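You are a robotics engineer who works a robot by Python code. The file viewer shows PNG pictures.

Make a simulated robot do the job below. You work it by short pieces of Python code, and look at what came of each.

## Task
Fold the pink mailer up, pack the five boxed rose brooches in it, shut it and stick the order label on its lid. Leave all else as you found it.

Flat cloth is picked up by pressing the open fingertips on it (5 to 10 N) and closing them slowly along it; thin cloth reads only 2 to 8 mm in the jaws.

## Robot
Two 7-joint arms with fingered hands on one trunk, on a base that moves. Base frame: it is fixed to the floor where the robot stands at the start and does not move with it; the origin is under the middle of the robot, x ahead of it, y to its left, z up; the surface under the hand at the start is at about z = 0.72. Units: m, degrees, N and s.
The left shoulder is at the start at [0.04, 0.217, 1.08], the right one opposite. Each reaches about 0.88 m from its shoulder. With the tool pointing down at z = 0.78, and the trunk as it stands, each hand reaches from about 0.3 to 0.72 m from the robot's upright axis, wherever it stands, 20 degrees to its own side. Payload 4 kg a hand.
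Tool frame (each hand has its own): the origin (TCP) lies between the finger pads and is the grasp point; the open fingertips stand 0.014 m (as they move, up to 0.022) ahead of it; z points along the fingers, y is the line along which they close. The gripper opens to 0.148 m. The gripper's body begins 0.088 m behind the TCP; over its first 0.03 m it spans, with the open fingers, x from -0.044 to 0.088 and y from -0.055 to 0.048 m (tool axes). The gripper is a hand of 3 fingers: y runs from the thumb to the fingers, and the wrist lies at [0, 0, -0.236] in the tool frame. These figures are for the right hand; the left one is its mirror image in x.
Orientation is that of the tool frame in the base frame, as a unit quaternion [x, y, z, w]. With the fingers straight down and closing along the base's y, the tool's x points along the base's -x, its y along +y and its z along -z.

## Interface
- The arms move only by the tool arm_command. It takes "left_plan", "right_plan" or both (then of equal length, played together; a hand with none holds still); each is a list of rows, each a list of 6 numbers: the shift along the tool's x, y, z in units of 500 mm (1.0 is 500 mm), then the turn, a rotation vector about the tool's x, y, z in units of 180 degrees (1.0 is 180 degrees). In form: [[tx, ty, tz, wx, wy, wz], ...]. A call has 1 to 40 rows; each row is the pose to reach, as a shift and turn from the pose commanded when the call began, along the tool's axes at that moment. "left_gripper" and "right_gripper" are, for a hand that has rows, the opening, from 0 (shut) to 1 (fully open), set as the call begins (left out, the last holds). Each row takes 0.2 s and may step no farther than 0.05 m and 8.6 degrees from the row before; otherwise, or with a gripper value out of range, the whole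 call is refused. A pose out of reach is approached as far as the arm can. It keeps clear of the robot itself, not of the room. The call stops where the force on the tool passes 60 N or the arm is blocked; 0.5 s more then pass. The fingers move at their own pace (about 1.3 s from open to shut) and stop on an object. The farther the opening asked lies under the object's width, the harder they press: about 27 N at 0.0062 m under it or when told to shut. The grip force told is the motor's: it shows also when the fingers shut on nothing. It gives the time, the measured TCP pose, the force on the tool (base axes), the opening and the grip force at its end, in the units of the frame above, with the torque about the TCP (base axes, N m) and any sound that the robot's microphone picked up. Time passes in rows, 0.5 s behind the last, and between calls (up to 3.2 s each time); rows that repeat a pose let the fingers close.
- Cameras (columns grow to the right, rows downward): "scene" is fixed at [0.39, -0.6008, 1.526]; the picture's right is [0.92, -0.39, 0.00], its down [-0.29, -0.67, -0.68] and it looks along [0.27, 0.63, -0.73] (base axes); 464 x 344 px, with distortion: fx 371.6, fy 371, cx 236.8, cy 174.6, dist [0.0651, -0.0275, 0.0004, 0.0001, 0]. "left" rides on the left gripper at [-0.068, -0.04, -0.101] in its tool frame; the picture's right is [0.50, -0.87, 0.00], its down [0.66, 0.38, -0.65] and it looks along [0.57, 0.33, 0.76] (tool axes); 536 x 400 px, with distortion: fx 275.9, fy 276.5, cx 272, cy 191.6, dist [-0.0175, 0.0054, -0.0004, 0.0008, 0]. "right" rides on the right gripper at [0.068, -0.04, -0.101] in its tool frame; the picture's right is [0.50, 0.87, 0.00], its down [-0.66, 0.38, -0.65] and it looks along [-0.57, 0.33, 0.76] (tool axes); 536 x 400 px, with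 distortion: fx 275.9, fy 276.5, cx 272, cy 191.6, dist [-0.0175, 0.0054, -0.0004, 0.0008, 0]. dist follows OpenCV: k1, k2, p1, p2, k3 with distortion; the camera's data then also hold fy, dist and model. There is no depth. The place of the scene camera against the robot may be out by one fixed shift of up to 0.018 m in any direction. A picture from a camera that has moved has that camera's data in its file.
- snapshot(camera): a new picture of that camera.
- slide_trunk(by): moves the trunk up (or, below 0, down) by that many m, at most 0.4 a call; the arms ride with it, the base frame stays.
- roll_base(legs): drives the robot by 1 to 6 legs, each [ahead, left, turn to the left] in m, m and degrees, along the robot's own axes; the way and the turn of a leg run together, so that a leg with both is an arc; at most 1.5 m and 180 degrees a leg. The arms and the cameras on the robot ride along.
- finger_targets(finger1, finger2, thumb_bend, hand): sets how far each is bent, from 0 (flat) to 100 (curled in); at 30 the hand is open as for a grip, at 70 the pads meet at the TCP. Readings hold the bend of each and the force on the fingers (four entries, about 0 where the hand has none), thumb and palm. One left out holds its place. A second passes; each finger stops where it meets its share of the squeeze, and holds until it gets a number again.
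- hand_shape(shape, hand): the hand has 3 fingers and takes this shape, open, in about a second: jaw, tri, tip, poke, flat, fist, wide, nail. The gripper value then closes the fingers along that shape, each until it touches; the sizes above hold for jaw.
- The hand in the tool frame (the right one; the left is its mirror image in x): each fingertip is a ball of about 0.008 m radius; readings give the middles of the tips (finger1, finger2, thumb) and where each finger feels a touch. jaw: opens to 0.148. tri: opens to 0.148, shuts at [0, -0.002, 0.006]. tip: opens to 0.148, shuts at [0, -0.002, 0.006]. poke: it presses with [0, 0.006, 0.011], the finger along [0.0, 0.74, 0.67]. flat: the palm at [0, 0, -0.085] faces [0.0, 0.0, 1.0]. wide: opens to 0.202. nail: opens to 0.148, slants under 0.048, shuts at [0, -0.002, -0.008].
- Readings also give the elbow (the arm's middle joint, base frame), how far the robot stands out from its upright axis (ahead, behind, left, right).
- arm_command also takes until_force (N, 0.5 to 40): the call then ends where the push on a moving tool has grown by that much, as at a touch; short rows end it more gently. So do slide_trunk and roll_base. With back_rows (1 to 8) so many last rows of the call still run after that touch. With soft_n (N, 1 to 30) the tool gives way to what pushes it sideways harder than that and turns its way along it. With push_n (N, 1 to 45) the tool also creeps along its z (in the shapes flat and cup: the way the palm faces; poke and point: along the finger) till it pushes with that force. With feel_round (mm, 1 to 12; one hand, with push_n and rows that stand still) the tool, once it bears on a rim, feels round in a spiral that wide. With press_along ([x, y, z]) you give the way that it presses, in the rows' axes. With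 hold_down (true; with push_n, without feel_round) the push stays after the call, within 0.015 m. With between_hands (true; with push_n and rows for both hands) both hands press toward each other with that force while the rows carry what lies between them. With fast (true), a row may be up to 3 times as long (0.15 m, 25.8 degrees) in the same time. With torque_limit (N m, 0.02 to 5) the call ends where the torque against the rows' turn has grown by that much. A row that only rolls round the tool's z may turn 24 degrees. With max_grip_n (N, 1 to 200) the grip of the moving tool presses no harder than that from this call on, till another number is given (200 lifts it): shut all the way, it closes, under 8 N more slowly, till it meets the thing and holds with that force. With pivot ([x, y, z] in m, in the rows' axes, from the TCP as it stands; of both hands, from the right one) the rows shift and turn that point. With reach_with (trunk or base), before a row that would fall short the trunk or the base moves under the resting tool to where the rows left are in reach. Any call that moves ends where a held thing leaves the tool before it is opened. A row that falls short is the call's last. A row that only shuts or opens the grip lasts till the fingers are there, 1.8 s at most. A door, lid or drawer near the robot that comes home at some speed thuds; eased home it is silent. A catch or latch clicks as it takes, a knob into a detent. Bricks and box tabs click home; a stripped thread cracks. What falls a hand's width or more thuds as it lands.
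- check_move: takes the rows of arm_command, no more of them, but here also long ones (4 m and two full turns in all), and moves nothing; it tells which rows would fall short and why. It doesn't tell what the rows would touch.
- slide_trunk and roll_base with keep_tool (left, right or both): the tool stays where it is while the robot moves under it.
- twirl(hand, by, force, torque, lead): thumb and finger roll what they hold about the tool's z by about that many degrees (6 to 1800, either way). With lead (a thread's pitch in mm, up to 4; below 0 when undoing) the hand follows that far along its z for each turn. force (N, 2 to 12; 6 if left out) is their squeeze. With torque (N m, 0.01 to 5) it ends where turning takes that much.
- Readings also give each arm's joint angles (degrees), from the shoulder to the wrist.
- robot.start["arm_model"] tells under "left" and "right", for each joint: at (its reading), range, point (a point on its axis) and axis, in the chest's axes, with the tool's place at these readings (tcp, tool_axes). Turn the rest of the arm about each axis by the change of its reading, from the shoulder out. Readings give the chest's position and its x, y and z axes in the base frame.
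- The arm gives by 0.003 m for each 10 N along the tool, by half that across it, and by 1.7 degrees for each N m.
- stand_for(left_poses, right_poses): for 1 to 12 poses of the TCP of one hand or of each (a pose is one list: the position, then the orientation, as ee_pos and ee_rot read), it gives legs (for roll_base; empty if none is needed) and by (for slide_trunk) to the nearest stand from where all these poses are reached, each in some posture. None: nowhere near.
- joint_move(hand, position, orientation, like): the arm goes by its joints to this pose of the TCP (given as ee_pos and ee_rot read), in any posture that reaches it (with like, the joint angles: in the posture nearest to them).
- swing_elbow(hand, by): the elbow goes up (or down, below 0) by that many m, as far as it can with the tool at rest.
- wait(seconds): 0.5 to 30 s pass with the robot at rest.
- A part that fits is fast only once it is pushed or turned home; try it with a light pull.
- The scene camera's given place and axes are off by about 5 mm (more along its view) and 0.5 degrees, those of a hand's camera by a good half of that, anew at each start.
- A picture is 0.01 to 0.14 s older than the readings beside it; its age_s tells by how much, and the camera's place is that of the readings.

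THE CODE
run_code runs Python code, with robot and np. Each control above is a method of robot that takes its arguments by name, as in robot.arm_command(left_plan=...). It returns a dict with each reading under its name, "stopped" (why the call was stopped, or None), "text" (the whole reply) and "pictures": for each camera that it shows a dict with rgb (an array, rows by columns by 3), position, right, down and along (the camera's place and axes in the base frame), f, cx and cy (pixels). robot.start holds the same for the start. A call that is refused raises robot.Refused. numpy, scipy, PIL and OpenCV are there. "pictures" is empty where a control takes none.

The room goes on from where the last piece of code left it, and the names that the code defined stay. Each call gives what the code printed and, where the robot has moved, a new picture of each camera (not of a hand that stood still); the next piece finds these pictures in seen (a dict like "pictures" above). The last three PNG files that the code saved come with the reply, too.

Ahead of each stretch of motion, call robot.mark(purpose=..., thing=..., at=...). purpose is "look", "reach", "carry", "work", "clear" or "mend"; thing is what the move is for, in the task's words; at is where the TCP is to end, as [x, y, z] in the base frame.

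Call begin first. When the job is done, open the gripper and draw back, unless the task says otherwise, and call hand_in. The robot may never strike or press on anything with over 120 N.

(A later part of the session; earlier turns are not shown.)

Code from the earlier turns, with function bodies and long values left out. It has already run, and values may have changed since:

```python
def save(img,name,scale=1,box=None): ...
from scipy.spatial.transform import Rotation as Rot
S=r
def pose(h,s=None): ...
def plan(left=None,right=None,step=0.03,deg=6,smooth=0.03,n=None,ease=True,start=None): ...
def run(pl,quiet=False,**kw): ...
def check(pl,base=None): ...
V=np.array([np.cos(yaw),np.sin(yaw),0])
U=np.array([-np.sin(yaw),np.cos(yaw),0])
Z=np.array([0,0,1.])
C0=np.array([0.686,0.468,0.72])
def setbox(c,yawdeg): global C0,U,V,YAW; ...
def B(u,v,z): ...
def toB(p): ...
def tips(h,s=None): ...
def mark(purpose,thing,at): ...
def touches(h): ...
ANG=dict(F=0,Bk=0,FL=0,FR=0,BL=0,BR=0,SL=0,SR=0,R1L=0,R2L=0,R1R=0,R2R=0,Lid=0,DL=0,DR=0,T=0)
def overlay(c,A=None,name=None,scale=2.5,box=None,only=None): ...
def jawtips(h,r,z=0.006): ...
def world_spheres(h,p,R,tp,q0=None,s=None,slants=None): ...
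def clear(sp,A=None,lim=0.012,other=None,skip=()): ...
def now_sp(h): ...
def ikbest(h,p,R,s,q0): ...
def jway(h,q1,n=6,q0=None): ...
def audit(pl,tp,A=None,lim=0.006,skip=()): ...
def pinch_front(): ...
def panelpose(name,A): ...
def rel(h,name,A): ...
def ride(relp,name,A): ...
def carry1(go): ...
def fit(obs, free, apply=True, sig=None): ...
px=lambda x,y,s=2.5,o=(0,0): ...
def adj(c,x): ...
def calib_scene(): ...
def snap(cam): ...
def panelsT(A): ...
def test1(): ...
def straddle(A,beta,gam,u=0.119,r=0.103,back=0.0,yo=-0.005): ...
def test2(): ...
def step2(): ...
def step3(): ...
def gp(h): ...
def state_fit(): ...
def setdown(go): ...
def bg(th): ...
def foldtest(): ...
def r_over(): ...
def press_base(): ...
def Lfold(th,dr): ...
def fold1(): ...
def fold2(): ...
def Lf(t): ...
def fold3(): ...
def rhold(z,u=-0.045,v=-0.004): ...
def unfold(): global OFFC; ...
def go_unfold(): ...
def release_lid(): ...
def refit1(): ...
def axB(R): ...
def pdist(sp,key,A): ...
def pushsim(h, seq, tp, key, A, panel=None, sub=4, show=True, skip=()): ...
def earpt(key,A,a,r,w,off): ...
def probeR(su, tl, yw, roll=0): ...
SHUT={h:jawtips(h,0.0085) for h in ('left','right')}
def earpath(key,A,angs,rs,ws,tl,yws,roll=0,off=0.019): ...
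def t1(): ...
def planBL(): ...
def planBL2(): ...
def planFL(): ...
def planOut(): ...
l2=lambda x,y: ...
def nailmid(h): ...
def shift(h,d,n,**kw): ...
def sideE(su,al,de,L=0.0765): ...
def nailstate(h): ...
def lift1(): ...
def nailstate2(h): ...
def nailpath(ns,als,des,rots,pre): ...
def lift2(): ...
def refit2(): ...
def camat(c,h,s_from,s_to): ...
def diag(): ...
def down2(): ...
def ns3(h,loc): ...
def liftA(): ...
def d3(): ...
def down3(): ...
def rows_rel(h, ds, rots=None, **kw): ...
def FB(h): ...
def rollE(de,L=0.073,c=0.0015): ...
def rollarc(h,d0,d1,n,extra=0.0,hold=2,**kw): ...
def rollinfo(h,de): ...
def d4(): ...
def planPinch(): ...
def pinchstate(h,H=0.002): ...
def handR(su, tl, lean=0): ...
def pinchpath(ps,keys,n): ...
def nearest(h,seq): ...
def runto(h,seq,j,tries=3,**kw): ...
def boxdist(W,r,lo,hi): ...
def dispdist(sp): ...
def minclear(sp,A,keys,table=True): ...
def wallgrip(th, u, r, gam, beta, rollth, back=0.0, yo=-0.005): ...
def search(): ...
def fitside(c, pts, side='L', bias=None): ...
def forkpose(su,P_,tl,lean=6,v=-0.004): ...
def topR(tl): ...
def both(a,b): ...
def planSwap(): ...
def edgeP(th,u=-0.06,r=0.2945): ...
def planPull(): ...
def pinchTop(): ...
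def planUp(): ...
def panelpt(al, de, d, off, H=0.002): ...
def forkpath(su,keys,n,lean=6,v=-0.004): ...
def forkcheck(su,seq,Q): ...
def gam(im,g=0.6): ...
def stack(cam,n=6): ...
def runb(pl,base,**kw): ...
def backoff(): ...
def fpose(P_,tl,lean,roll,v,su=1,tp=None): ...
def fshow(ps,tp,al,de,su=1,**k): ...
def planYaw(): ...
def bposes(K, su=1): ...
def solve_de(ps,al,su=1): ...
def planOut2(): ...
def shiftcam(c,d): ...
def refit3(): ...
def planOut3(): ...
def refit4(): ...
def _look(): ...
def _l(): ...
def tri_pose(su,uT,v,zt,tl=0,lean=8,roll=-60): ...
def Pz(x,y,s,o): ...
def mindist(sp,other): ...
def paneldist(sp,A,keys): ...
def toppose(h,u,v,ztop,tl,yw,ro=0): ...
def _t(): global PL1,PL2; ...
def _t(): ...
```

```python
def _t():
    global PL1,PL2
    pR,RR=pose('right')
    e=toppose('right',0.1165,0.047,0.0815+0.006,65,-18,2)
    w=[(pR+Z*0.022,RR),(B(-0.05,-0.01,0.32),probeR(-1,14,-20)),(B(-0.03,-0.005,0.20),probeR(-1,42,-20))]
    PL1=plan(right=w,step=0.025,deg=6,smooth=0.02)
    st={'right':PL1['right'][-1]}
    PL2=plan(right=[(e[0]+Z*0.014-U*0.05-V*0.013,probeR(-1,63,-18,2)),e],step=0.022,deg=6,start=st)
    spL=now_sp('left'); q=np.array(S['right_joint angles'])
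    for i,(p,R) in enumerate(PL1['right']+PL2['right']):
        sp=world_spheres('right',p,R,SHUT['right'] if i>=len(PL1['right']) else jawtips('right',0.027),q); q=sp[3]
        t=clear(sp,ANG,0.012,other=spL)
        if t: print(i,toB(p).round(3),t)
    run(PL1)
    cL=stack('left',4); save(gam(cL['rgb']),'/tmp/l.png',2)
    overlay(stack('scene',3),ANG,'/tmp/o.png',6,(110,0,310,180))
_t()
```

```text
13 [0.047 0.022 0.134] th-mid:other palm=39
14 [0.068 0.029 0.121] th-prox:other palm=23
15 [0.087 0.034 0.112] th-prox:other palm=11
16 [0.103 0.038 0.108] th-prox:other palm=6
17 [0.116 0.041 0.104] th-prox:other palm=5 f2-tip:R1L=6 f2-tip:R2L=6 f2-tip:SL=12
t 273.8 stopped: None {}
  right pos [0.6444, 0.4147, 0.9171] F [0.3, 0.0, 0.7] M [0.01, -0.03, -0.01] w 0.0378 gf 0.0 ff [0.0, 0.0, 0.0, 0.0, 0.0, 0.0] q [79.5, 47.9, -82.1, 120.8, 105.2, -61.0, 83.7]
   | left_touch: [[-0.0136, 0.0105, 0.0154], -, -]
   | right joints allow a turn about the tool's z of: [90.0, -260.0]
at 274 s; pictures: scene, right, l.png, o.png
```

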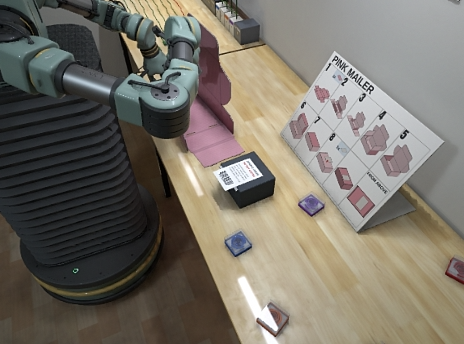

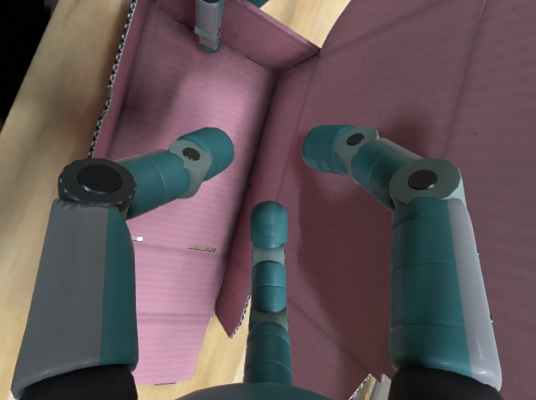

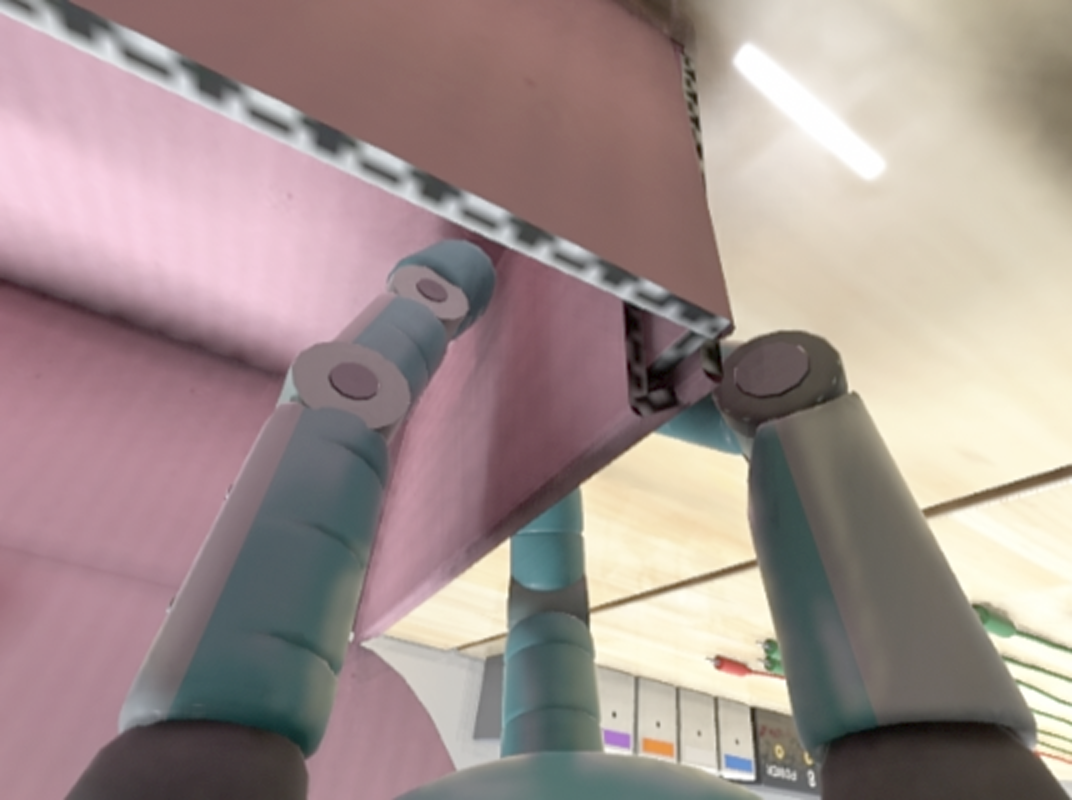

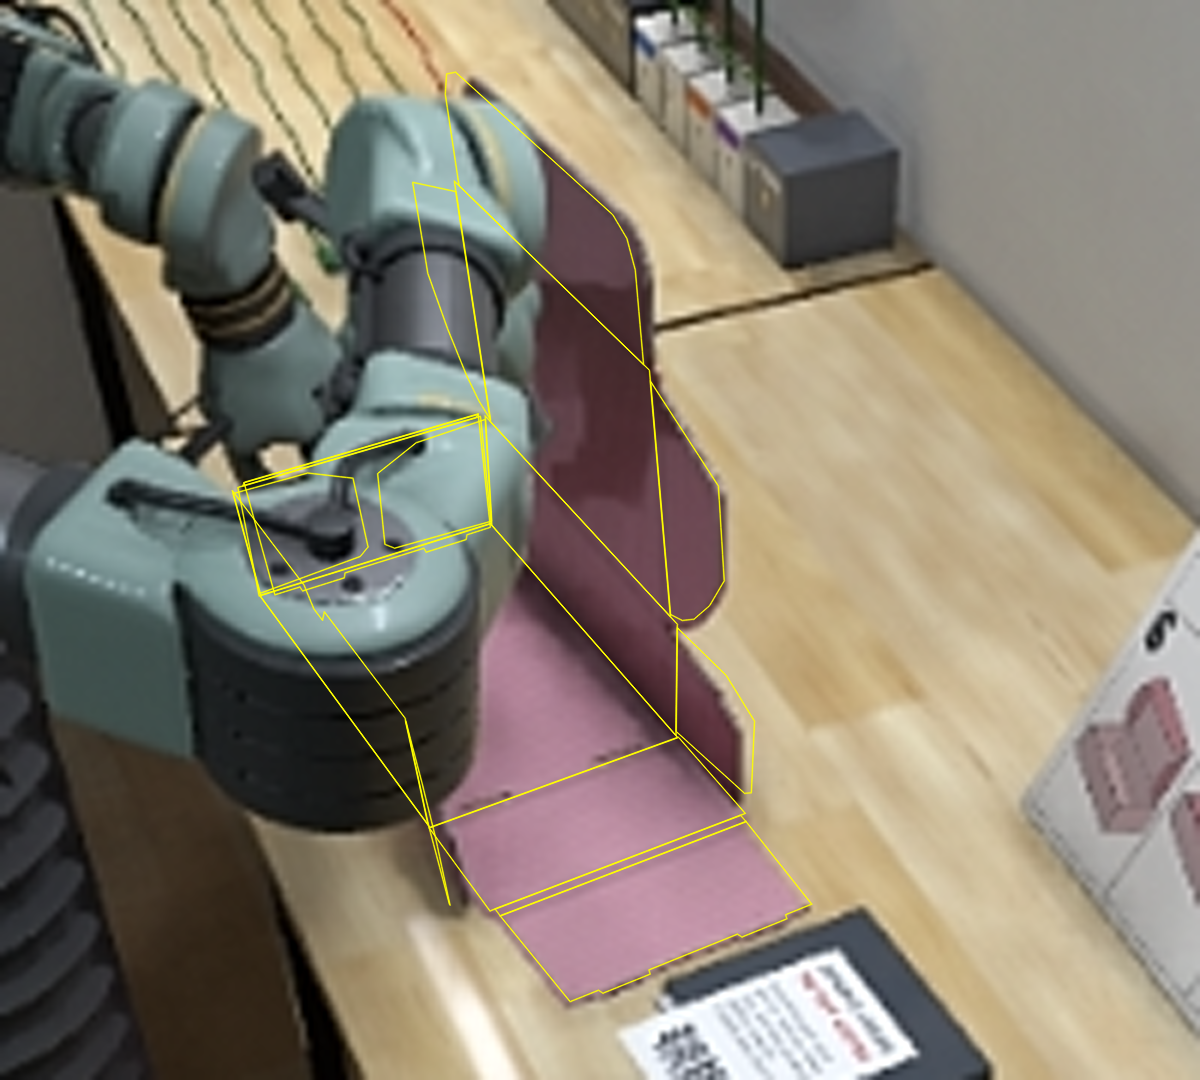

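```python
cR=stack('right',8); cL=stack('left',8)
print(S['text'][-1500:])
print(S['left_bend'],S['left_finger forces'],toB(tips('left')).round(4).tolist(),FB('left'))
save(gam(cR['rgb']),'/tmp/r.png',6,(130,0,340,110))
save(gam(cL['rgb']),'/tmp/l.png',8,(280,110,400,240))
overlay(dict(cR,rgb=gam(cR['rgb'])),ANG,'/tmp/o.png',2.5)
```

```text
t: 273.8
left_ee_pos: [0.6098, 0.5667, 0.7506]
left_ee_rot: [0.843, 0.526, 0.103, 0.055]
left_force: [-1.2, 0.5, 1.7]
left_moment: [-0.13, -0.02, -0.03]
left_gripper_width: 0.0127
left_gripper_force: 2.6
left_shape: fingers
left_bend: [58.0, 70.0, 72.0]
left_finger forces: [4.8, 0.0, 0.0, 0.0, 0.0, 0.1]
left_fingertips: [[-0.0191, 0.0138, 0.0152], [0.0067, 0.0067, 0.0039], [-0.0004, -0.0012, -0.0002]]
left_touch: [[-0.0136, 0.0105, 0.0154], -, -]
left_joint angles: [49.9, 26.5, -70.4, 121.6, 94.3, -134.4, 104.1]
left_elbow: [0.4993, 0.8327, 0.9171]
right_ee_pos: [0.6444, 0.4147, 0.9171]
right_ee_rot: [0.642, 0.679, 0.304, -0.186]
right_force: [0.3, 0.0, 0.7]
right_moment: [0.01, -0.03, -0.01]
right_gripper_width: 0.0378
right_gripper_force: 0.0
right_shape: jaw
right_bend: [60.0, 60.0, 60.0]
right_finger forces: [0.0, 0.0, 0.0, 0.0, 0.0, 0.0]
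right_fingertips: [[0.0229, 0.013, 0.0054], [-0.0228, 0.0131, 0.0062], [-0.0002, -0.026, 0.0057]]
right_joint angles: [79.5, 47.9, -82.1, 120.8, 105.2, -61.0, 83.7]
right_elbow: [0.491, 0.0073, 1.0864]
right joints allow a turn about the tool's z of: [90.0, -260.0]
trunk travel left (down, up): [-0.3, 0.206]
robot x, y, heading: [0.1934, 0.4754, -0.4]
stands out: [0.495, 0.276, 0.423, 0.535]
chest position: [0.1945, 0.4762, 1.1262]
chest axes: [[1.0, -0.0048, -0.004], [0.0048, 1.0, 0.0004], [0.004, -0.0004, 1.0]]
[58.0, 70.0, 72.0] [4.8, 0.0, 0.0, 0.0, 0.0, 0.1] [[0.1024, -0.0113, 0.0144], [0.1279, -0.0056, 0.0269], [0.1265, -0.0168, 0.0285]] [ 0.7 -1.1  1.7]
at 274 s; pictures: r.png, l.png, o.png
```

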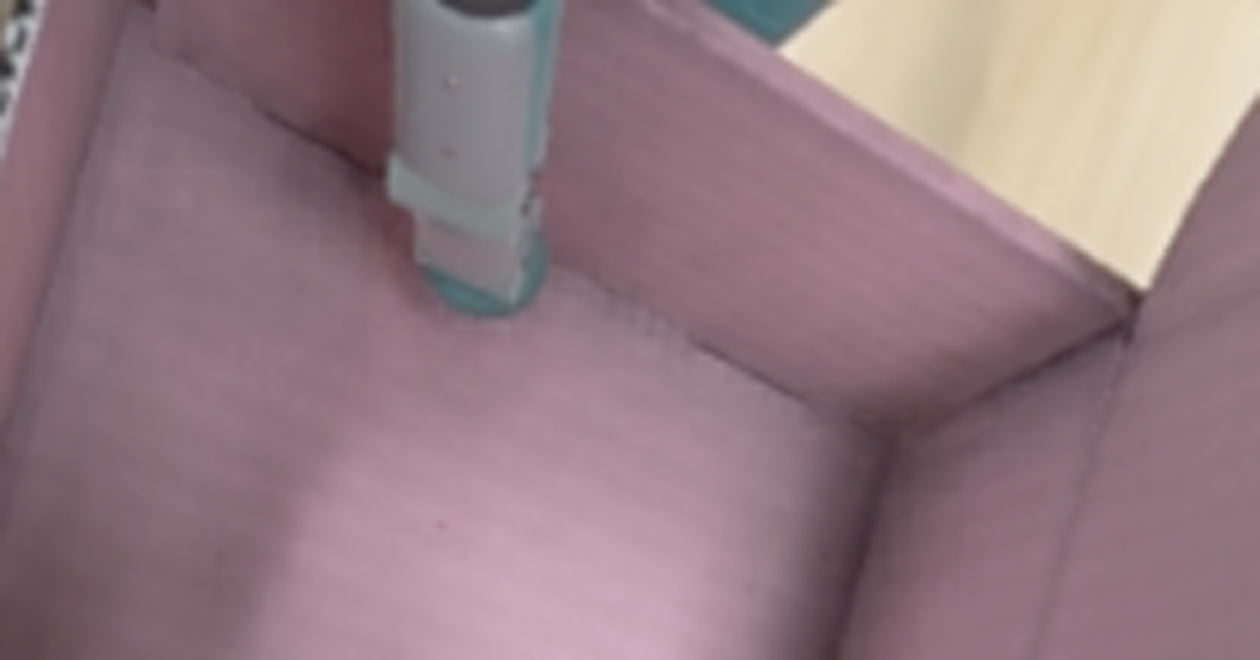

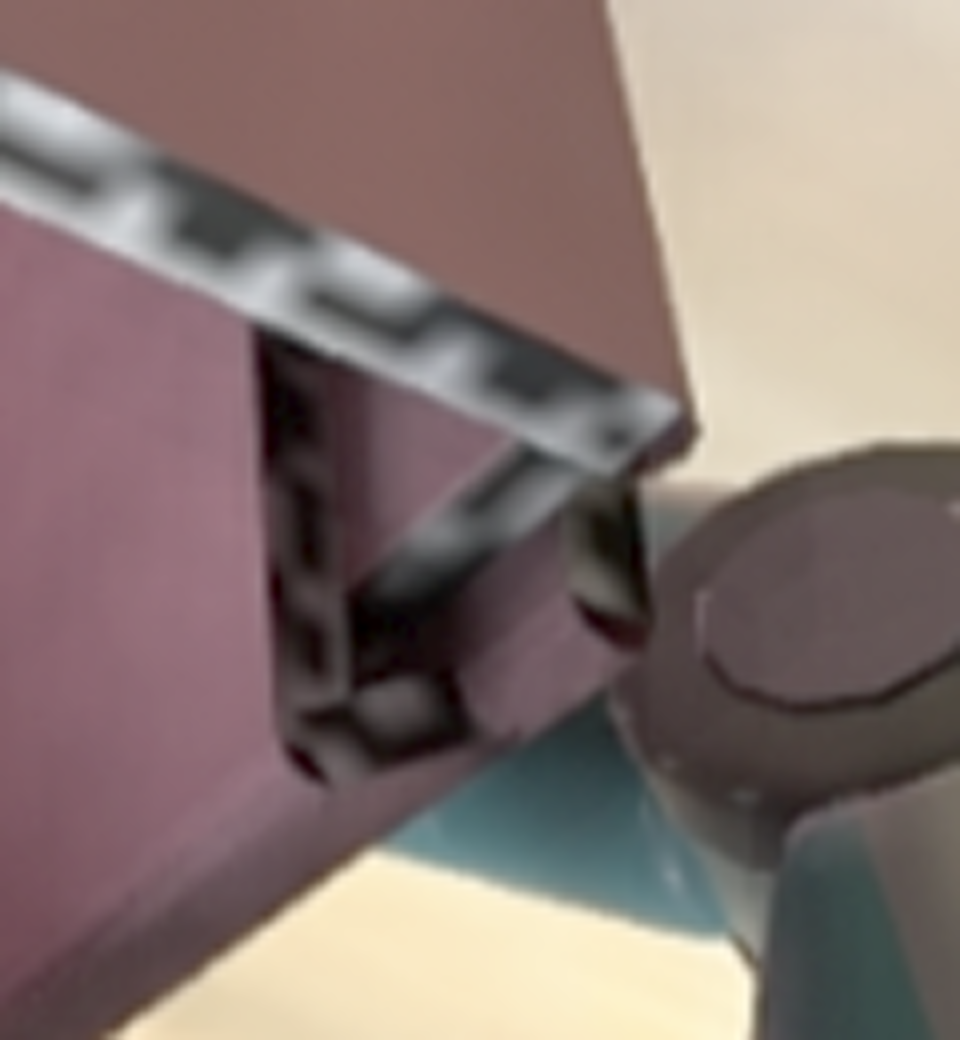

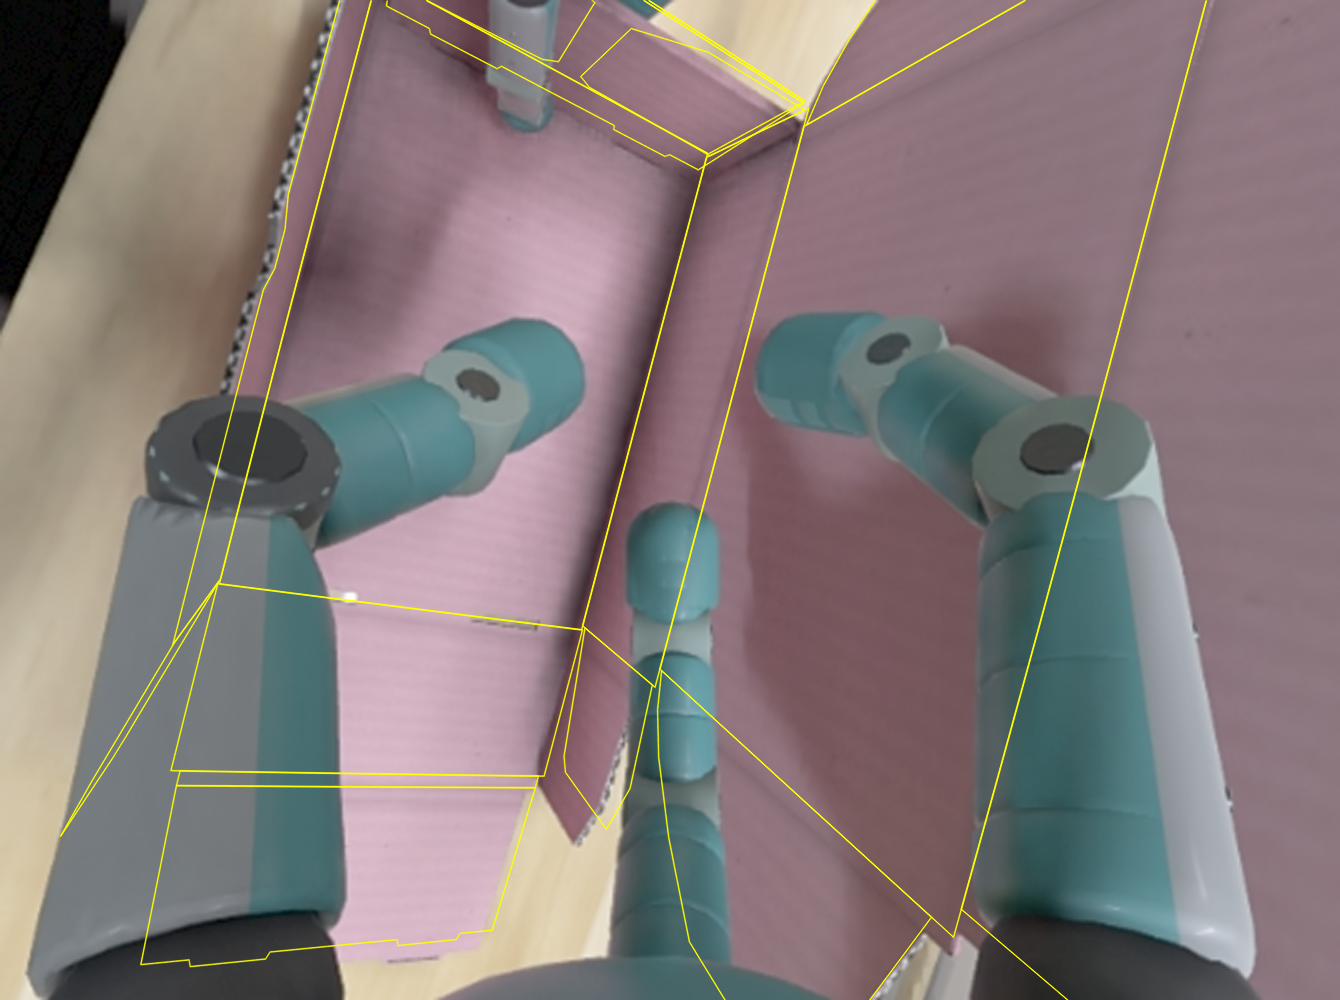

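```python
def _t():
    setbox(C0-0.004*U,YAW); ANG.update(R1L=68,R2L=111,SL=90,Lid=2)
    e=toppose('right',0.1150,0.047,0.0795+0.005,65,-18,2)
    pl=plan(right=[(e[0]+Z*0.014-U*0.05-V*0.013,probeR(-1,63,-18,2)),e],step=0.02,deg=6)
    spL=now_sp('left'); q=np.array(S['right_joint angles'])
    for i,(p,R) in enumerate(pl['right']+[(e[0]-Z*0.012,e[1])]):
        sp=world_spheres('right',p,R,SHUT['right'],q); q=sp[3]
        t=clear(sp,ANG,0.012,other=spL)
        if t: print(i,toB(p).round(3),t)
    run(pl,right_gripper=0.0)
    if S['stopped']: return
    mark('work','top of the left inner wall of the pink mailer',e[0]-Z*0.012)
    rows_rel('right',[(0,0,-0.002*i) for i in range(1,11)],until_force=22)
    print(toB(tips('right')).round(4).tolist(),touches('right'),FB('right'),FB('left'),S['left_finger forces'])
    save(gam(stack('left',4)['rgb']),'/tmp/l.png',2)
_t()
```

```text
5 [0.068 0.029 0.117] th-prox:other palm=27
6 [0.087 0.034 0.109] th-prox:other palm=15
7 [0.102 0.038 0.105] th-prox:other palm=10
8 [0.114 0.041 0.101] f2-tip:R1L=5 f2-tip:R2L=6 th-prox:other f1-prox=9 f2-tip:SL=9 f2-tip:BL=11 th-tip:R1L=11
9 [0.114 0.041 0.089] f2-tip:R1L=-7 f2-tip:R2L=-6 f2-tip:SL=-1 f2-tip:BL=0 th-tip:R1L=0 th-tip:SL=2 th-tip:R2L=2 th-tip:BL=5 th-prox:other f1-prox=6 f1-tip:R1L=7 f1-tip:R2L=9 th-mid:R1L=9 th-mid:R2L=9 f1-tip:SL=9
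t 276.2 stopped: None {}
  right pos [0.6686, 0.56, 0.8258] F [0.3, -0.5, 0.2] M [-0.01, 0.0, 0.02] w 0.0002 gf 17.7 ff [0.1, 0.0, 0.0, 0.0, 0.1, 0.0] q [54.1, 30.2, -76.6, 103.1, 88.6, -32.4, 68.5]
   | left_touch: [[-0.0127, 0.0104, 0.0158], -, -]
   | right joints allow a turn about the tool's z of: [100.0, -360.0]
t 278.9 stopped: None {}
  right pos [0.6683, 0.5586, 0.8135] F [-1.0, -3.1, 14.1] M [0.03, -0.02, -0.05] w 0.0002 gf 18.2 ff [0.1, 0.0, 0.0, 0.0, 0.0, 0.0] q [52.5, 29.9, -76.6, 101.5, 89.8, -30.9, 64.5]
   | left_touch: [[-0.0109, 0.0095, 0.0152], -, [-0.0013, 0.0035, 0.001]]
   | right joints allow a turn about the tool's z of: [110.0, -230.0]
[[0.1221, 0.0451, 0.0961], [0.117, 0.0459, 0.0868], [0.1211, 0.0374, 0.0888]] [] [-2.9 -1.4 14.1] [ 0.9  0.6 -0.1] [7.4, 0.1, 0.0, 0.1, 15.2, 0.1]
at 279 s; pictures: scene, right, l.png
```

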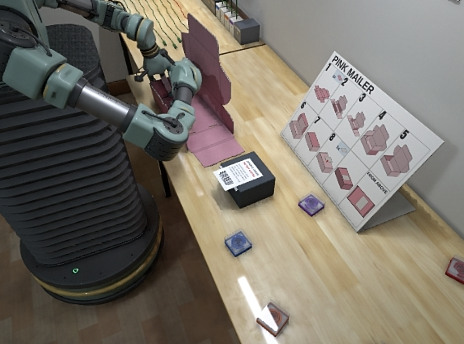

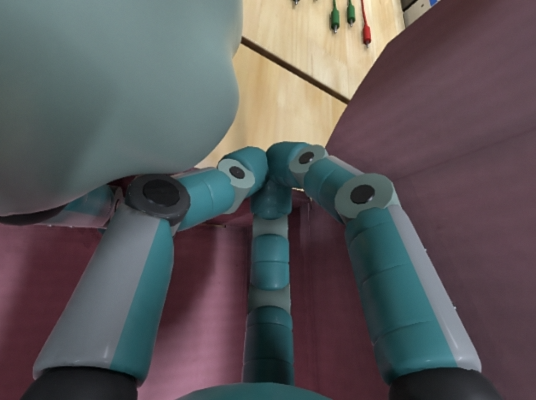

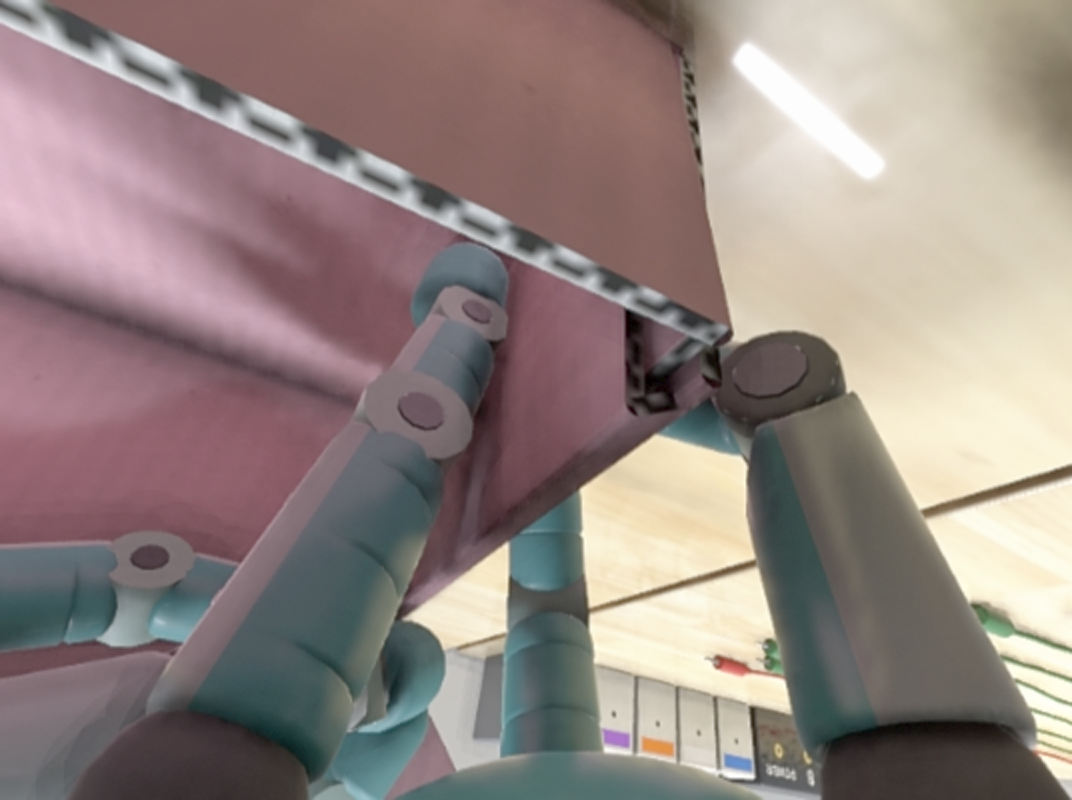

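```python
cR=stack('right',10); cL=stack('left',8)
print([l for l in S['text'].split('\n') if not l.startswith(('left','right','chest'))])
print(S['left_bend'],S['left_finger forces'],toB(tips('left')).round(4).tolist(),FB('left'),toB(np.array(cR['position'])))
def strch(im,box):
    x0,y0,x1,y1=box; a=im[y0:y1,x0:x1].astype(float); lo,hi=np.percentile(a,1),np.percentile(a,90); return (np.clip((a-lo)/(hi-lo),0,1)**0.7*255).astype(np.uint8)
save(strch(cR['rgb'],(140,170,350,300)),'/tmp/r.png',6)
save(gam(cL['rgb']),'/tmp/l.png',8,(280,110,400,240))
overlay(dict(cR,rgb=gam(cR['rgb'])),ANG,'/tmp/o.png',2.5)
```

```text
['t: 278.9', 'trunk travel left (down, up): [-0.3, 0.206]', 'robot x, y, heading: [0.1933, 0.4754, -0.4]', 'stands out: [0.51, 0.276, 0.423, 0.443]']
[58.0, 70.0, 72.0] [7.4, 0.1, 0.0, 0.1, 15.2, 0.1] [[0.1099, -0.0111, 0.0133], [0.1318, -0.0057, 0.0268], [0.1296, -0.0154, 0.0275]] [ 0.9  0.6 -0.1] [ 0.0661 -0.0243  0.1902]
at 279 s; pictures: r.png, l.png, o.png
```

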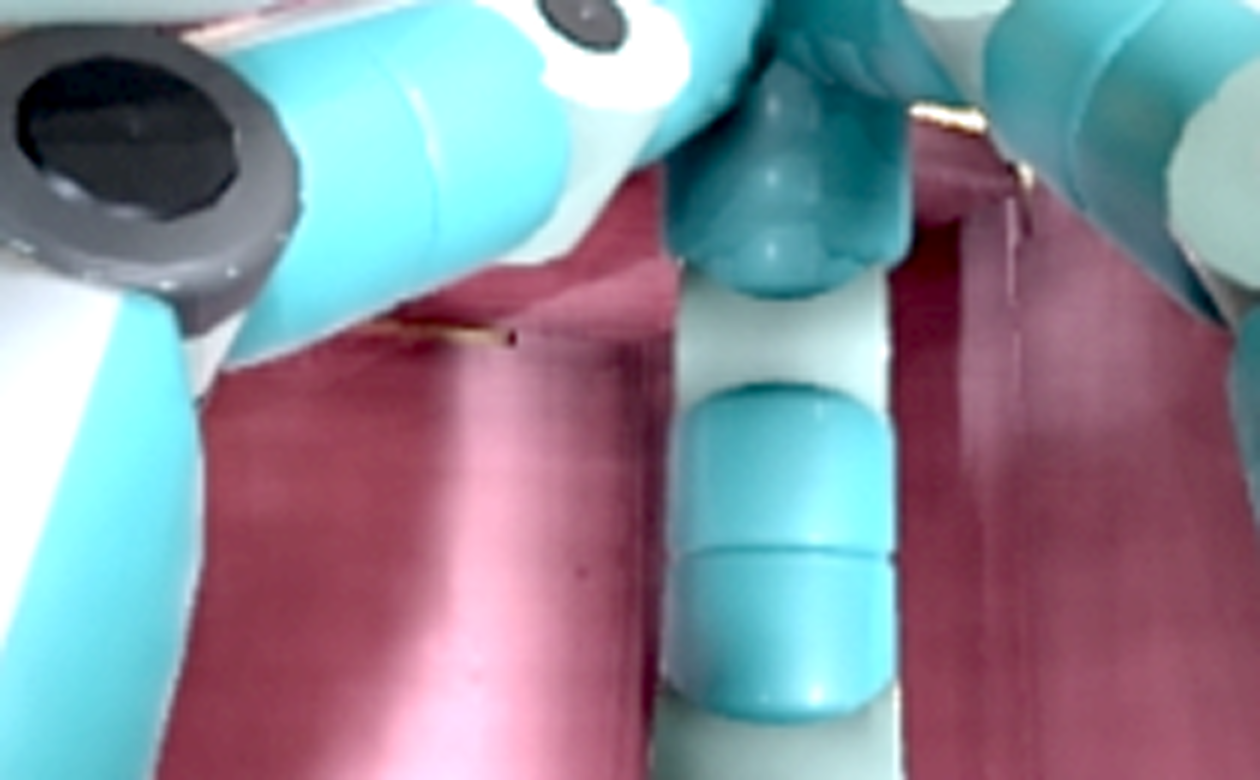

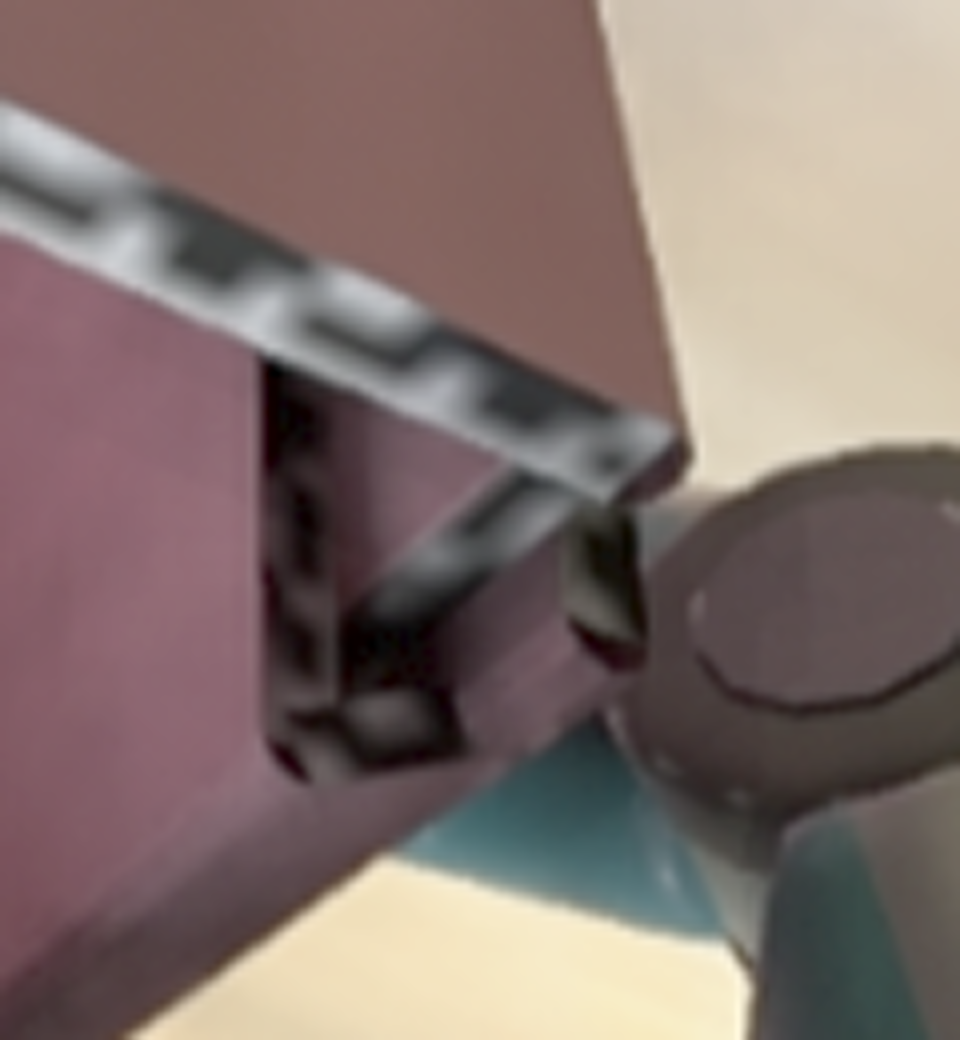

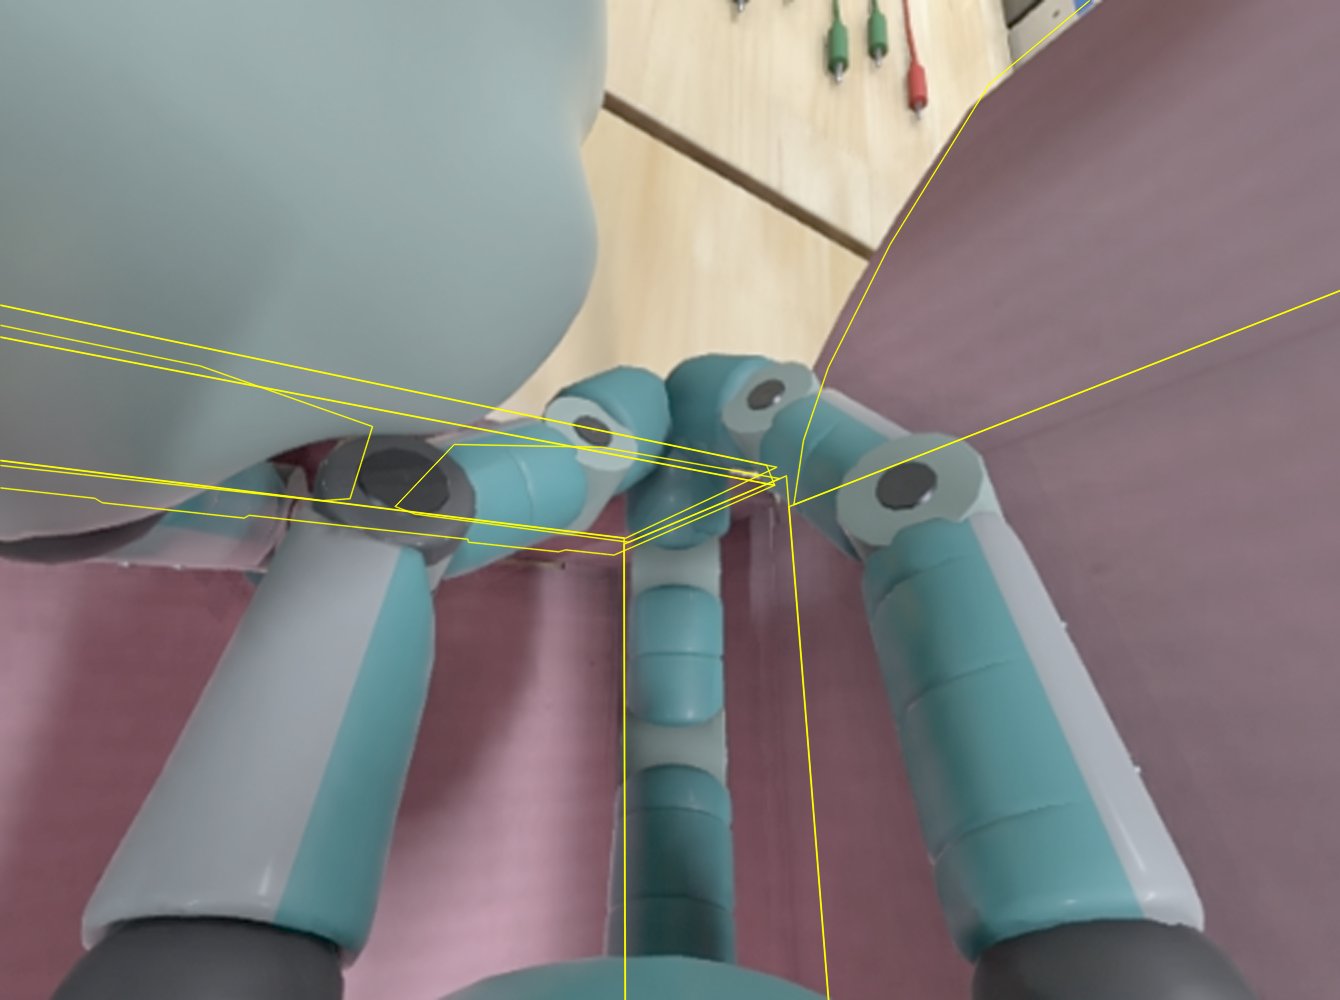

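```python
def _t():
    rows_rel('right',[(0.0002*i,0,-0.001*i) for i in range(1,11)],until_force=14)
    print([l for l in S['text'].split('\n') if not l.startswith(('left','right','chest'))])
    print(toB(tips('right')).round(4).tolist(),FB('right'),FB('left'),S['left_finger forces'],toB(tips('left')).round(4).tolist())
    save(gam(stack('left',6)['rgb']),'/tmp/l.png',8,(280,110,400,240))
    save(strch(stack('right',8)['rgb'],(140,170,350,300)),'/tmp/r.png',6)
_t()
```

```text
t 279.8 stopped: stopped in row 2 (left hand): the held thing left the tool; the commanded pose is now the measured one {}
  right pos [0.6676, 0.5596, 0.8155] F [-2.3, -1.5, 3.5] M [-0.04, 0.01, -0.01] w 0.0002 gf 17.4 ff [0.1, 0.0, 0.0, 0.0, 0.0, 0.1] q [52.5, 30.1, -76.5, 101.8, 89.7, -31.0, 64.6]
   | left_touch: [[-0.0125, 0.0092, 0.0145], -, -]
   | right joints allow a turn about the tool's z of: [180.0, -230.0]
   | stopped in row 2 (left hand): the held thing left the tool; the commanded pose is now the measured one
['t: 279.8', 'trunk travel left (down, up): [-0.297, 0.209]', 'robot x, y, heading: [0.1934, 0.4754, -0.4]', 'stands out: [0.511, 0.276, 0.423, 0.443]', 'stopped in row 2 (left hand): the held thing left the tool; the commanded pose is now the measured one']
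[[0.1235, 0.045, 0.0963], [0.1182, 0.0455, 0.0882], [0.1222, 0.0369, 0.0908]] [-1.2 -2.5  3.5] [ 1.2 -0.5  0.4] [7.2, 0.2, 0.0, 0.0, 0.0, 0.0] [[0.11, -0.0111, 0.0132], [0.1318, -0.0056, 0.0266], [0.1297, -0.0153, 0.0274]]
at 280 s; pictures: scene, l.png, r.png
```

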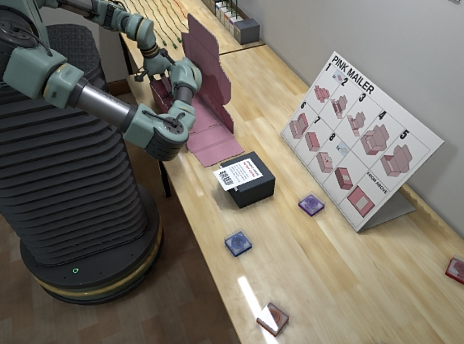

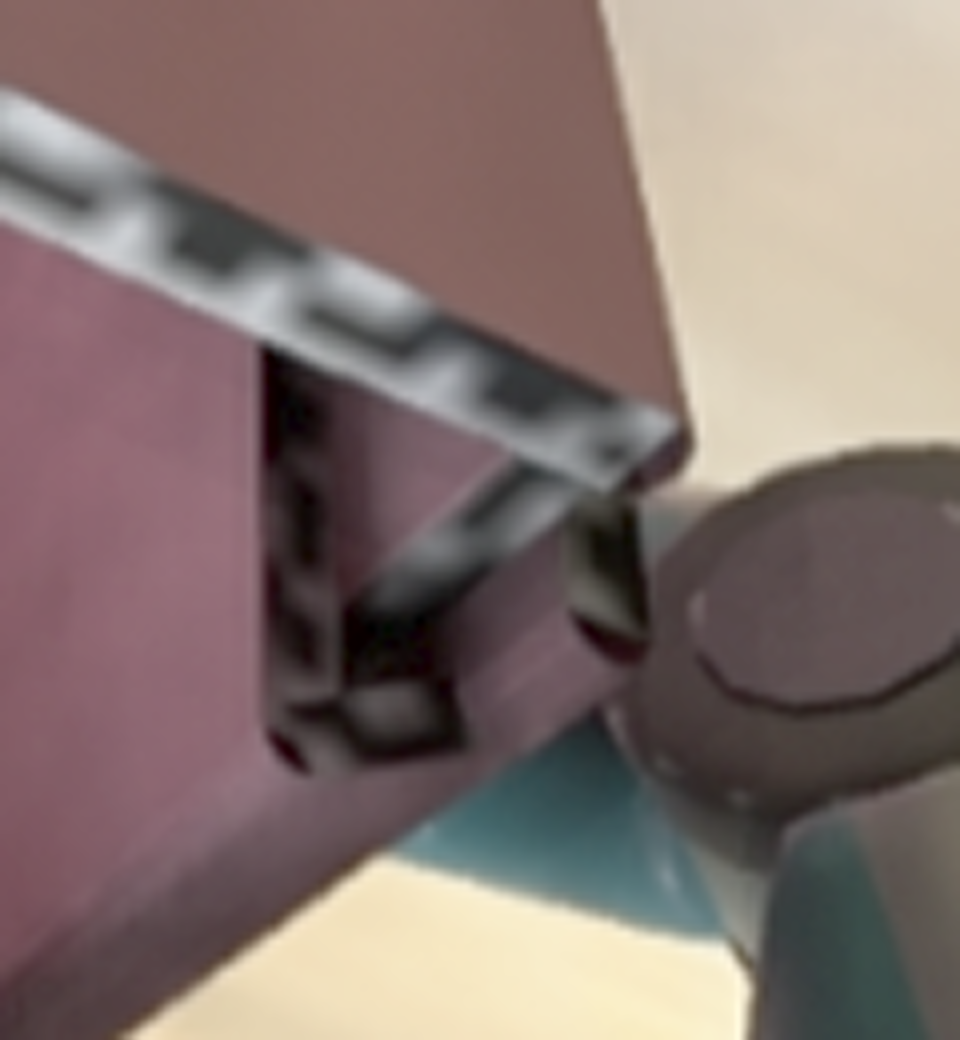

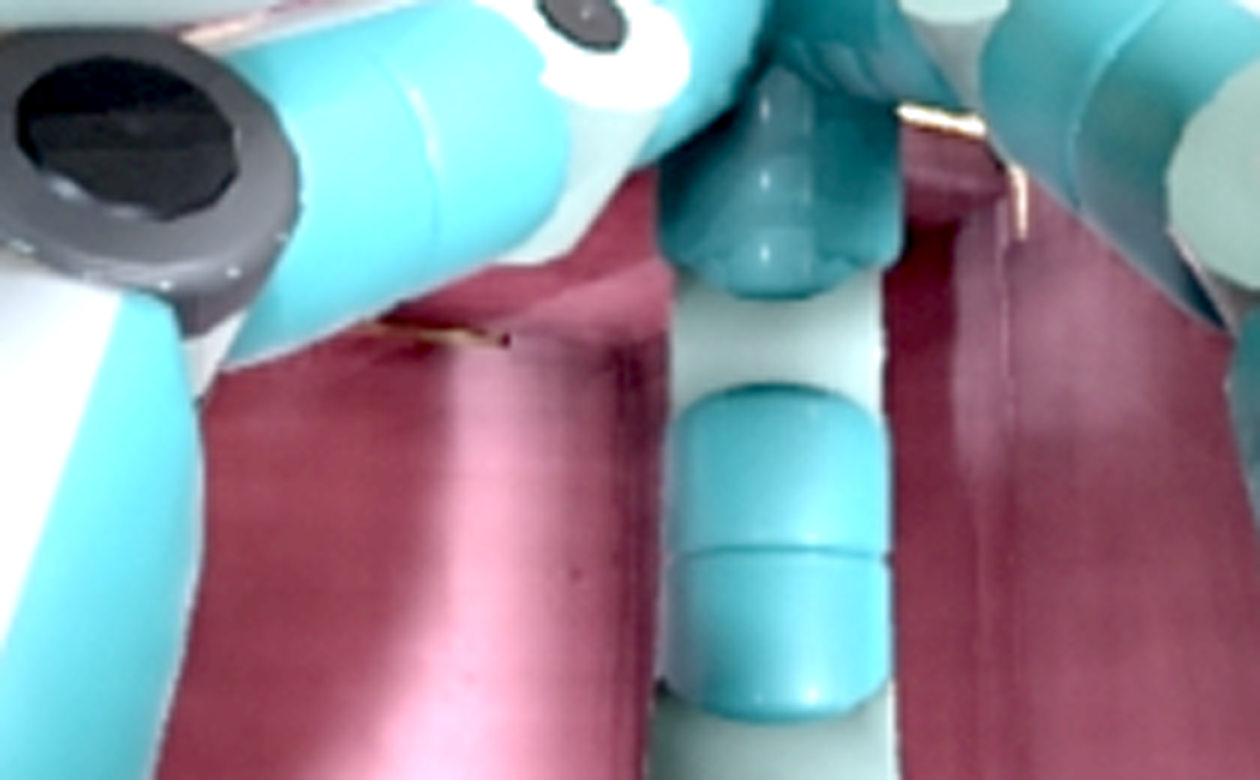

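```python
def other(): return [l for l in S['text'].split('\n') if not l.startswith(('left','right','chest','t:','trunk','robot x','stands'))]
def _t():
    rows_rel('right',[(0.0003*i,0,-0.002*i) for i in range(1,10)],until_force=25)
    print(other())
    print(toB(tips('right')).round(4).tolist(),FB('right'),FB('left'),S['left_finger forces'],toB(tips('left')).round(4).tolist())
    save(gam(stack('left',6)['rgb']),'/tmp/l.png',8,(280,110,400,240))
    save(strch(stack('right',8)['rgb'],(140,170,350,300)),'/tmp/r.png',6)
_t()
```

```text
t 282.0 stopped: None {}
  right pos [0.6676, 0.5608, 0.8074] F [-5.0, -4.9, 20.5] M [0.02, 0.05, -0.02] w 0.0002 gf 18.1 ff [0.0, 0.1, 0.0, 0.0, 26.7, 0.0] q [51.2, 29.4, -76.3, 100.1, 91.2, -29.7, 60.9]
   | left_touch: [[-0.0115, 0.0092, 0.0166], -, [-0.001, 0.0026, 0.0011]]
   | right_touch: [-, -, [-0.0011, -0.0047, 0.0037]]
   | right joints allow a turn about the tool's z of: [110.0, -230.0]
[]
[[0.127, 0.0412, 0.0914], [0.1193, 0.0454, 0.087], [0.1234, 0.0371, 0.0827]] [-4.2 -5.6 20.5] [ 1.3  1.9 -0.6] [7.4, 0.1, 0.0, 0.0, 16.0, 0.1] [[0.1104, -0.011, 0.0133], [0.1323, -0.0056, 0.0268], [0.1301, -0.0154, 0.0275]]
at 282 s; pictures: scene, right, l.png, r.png
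```

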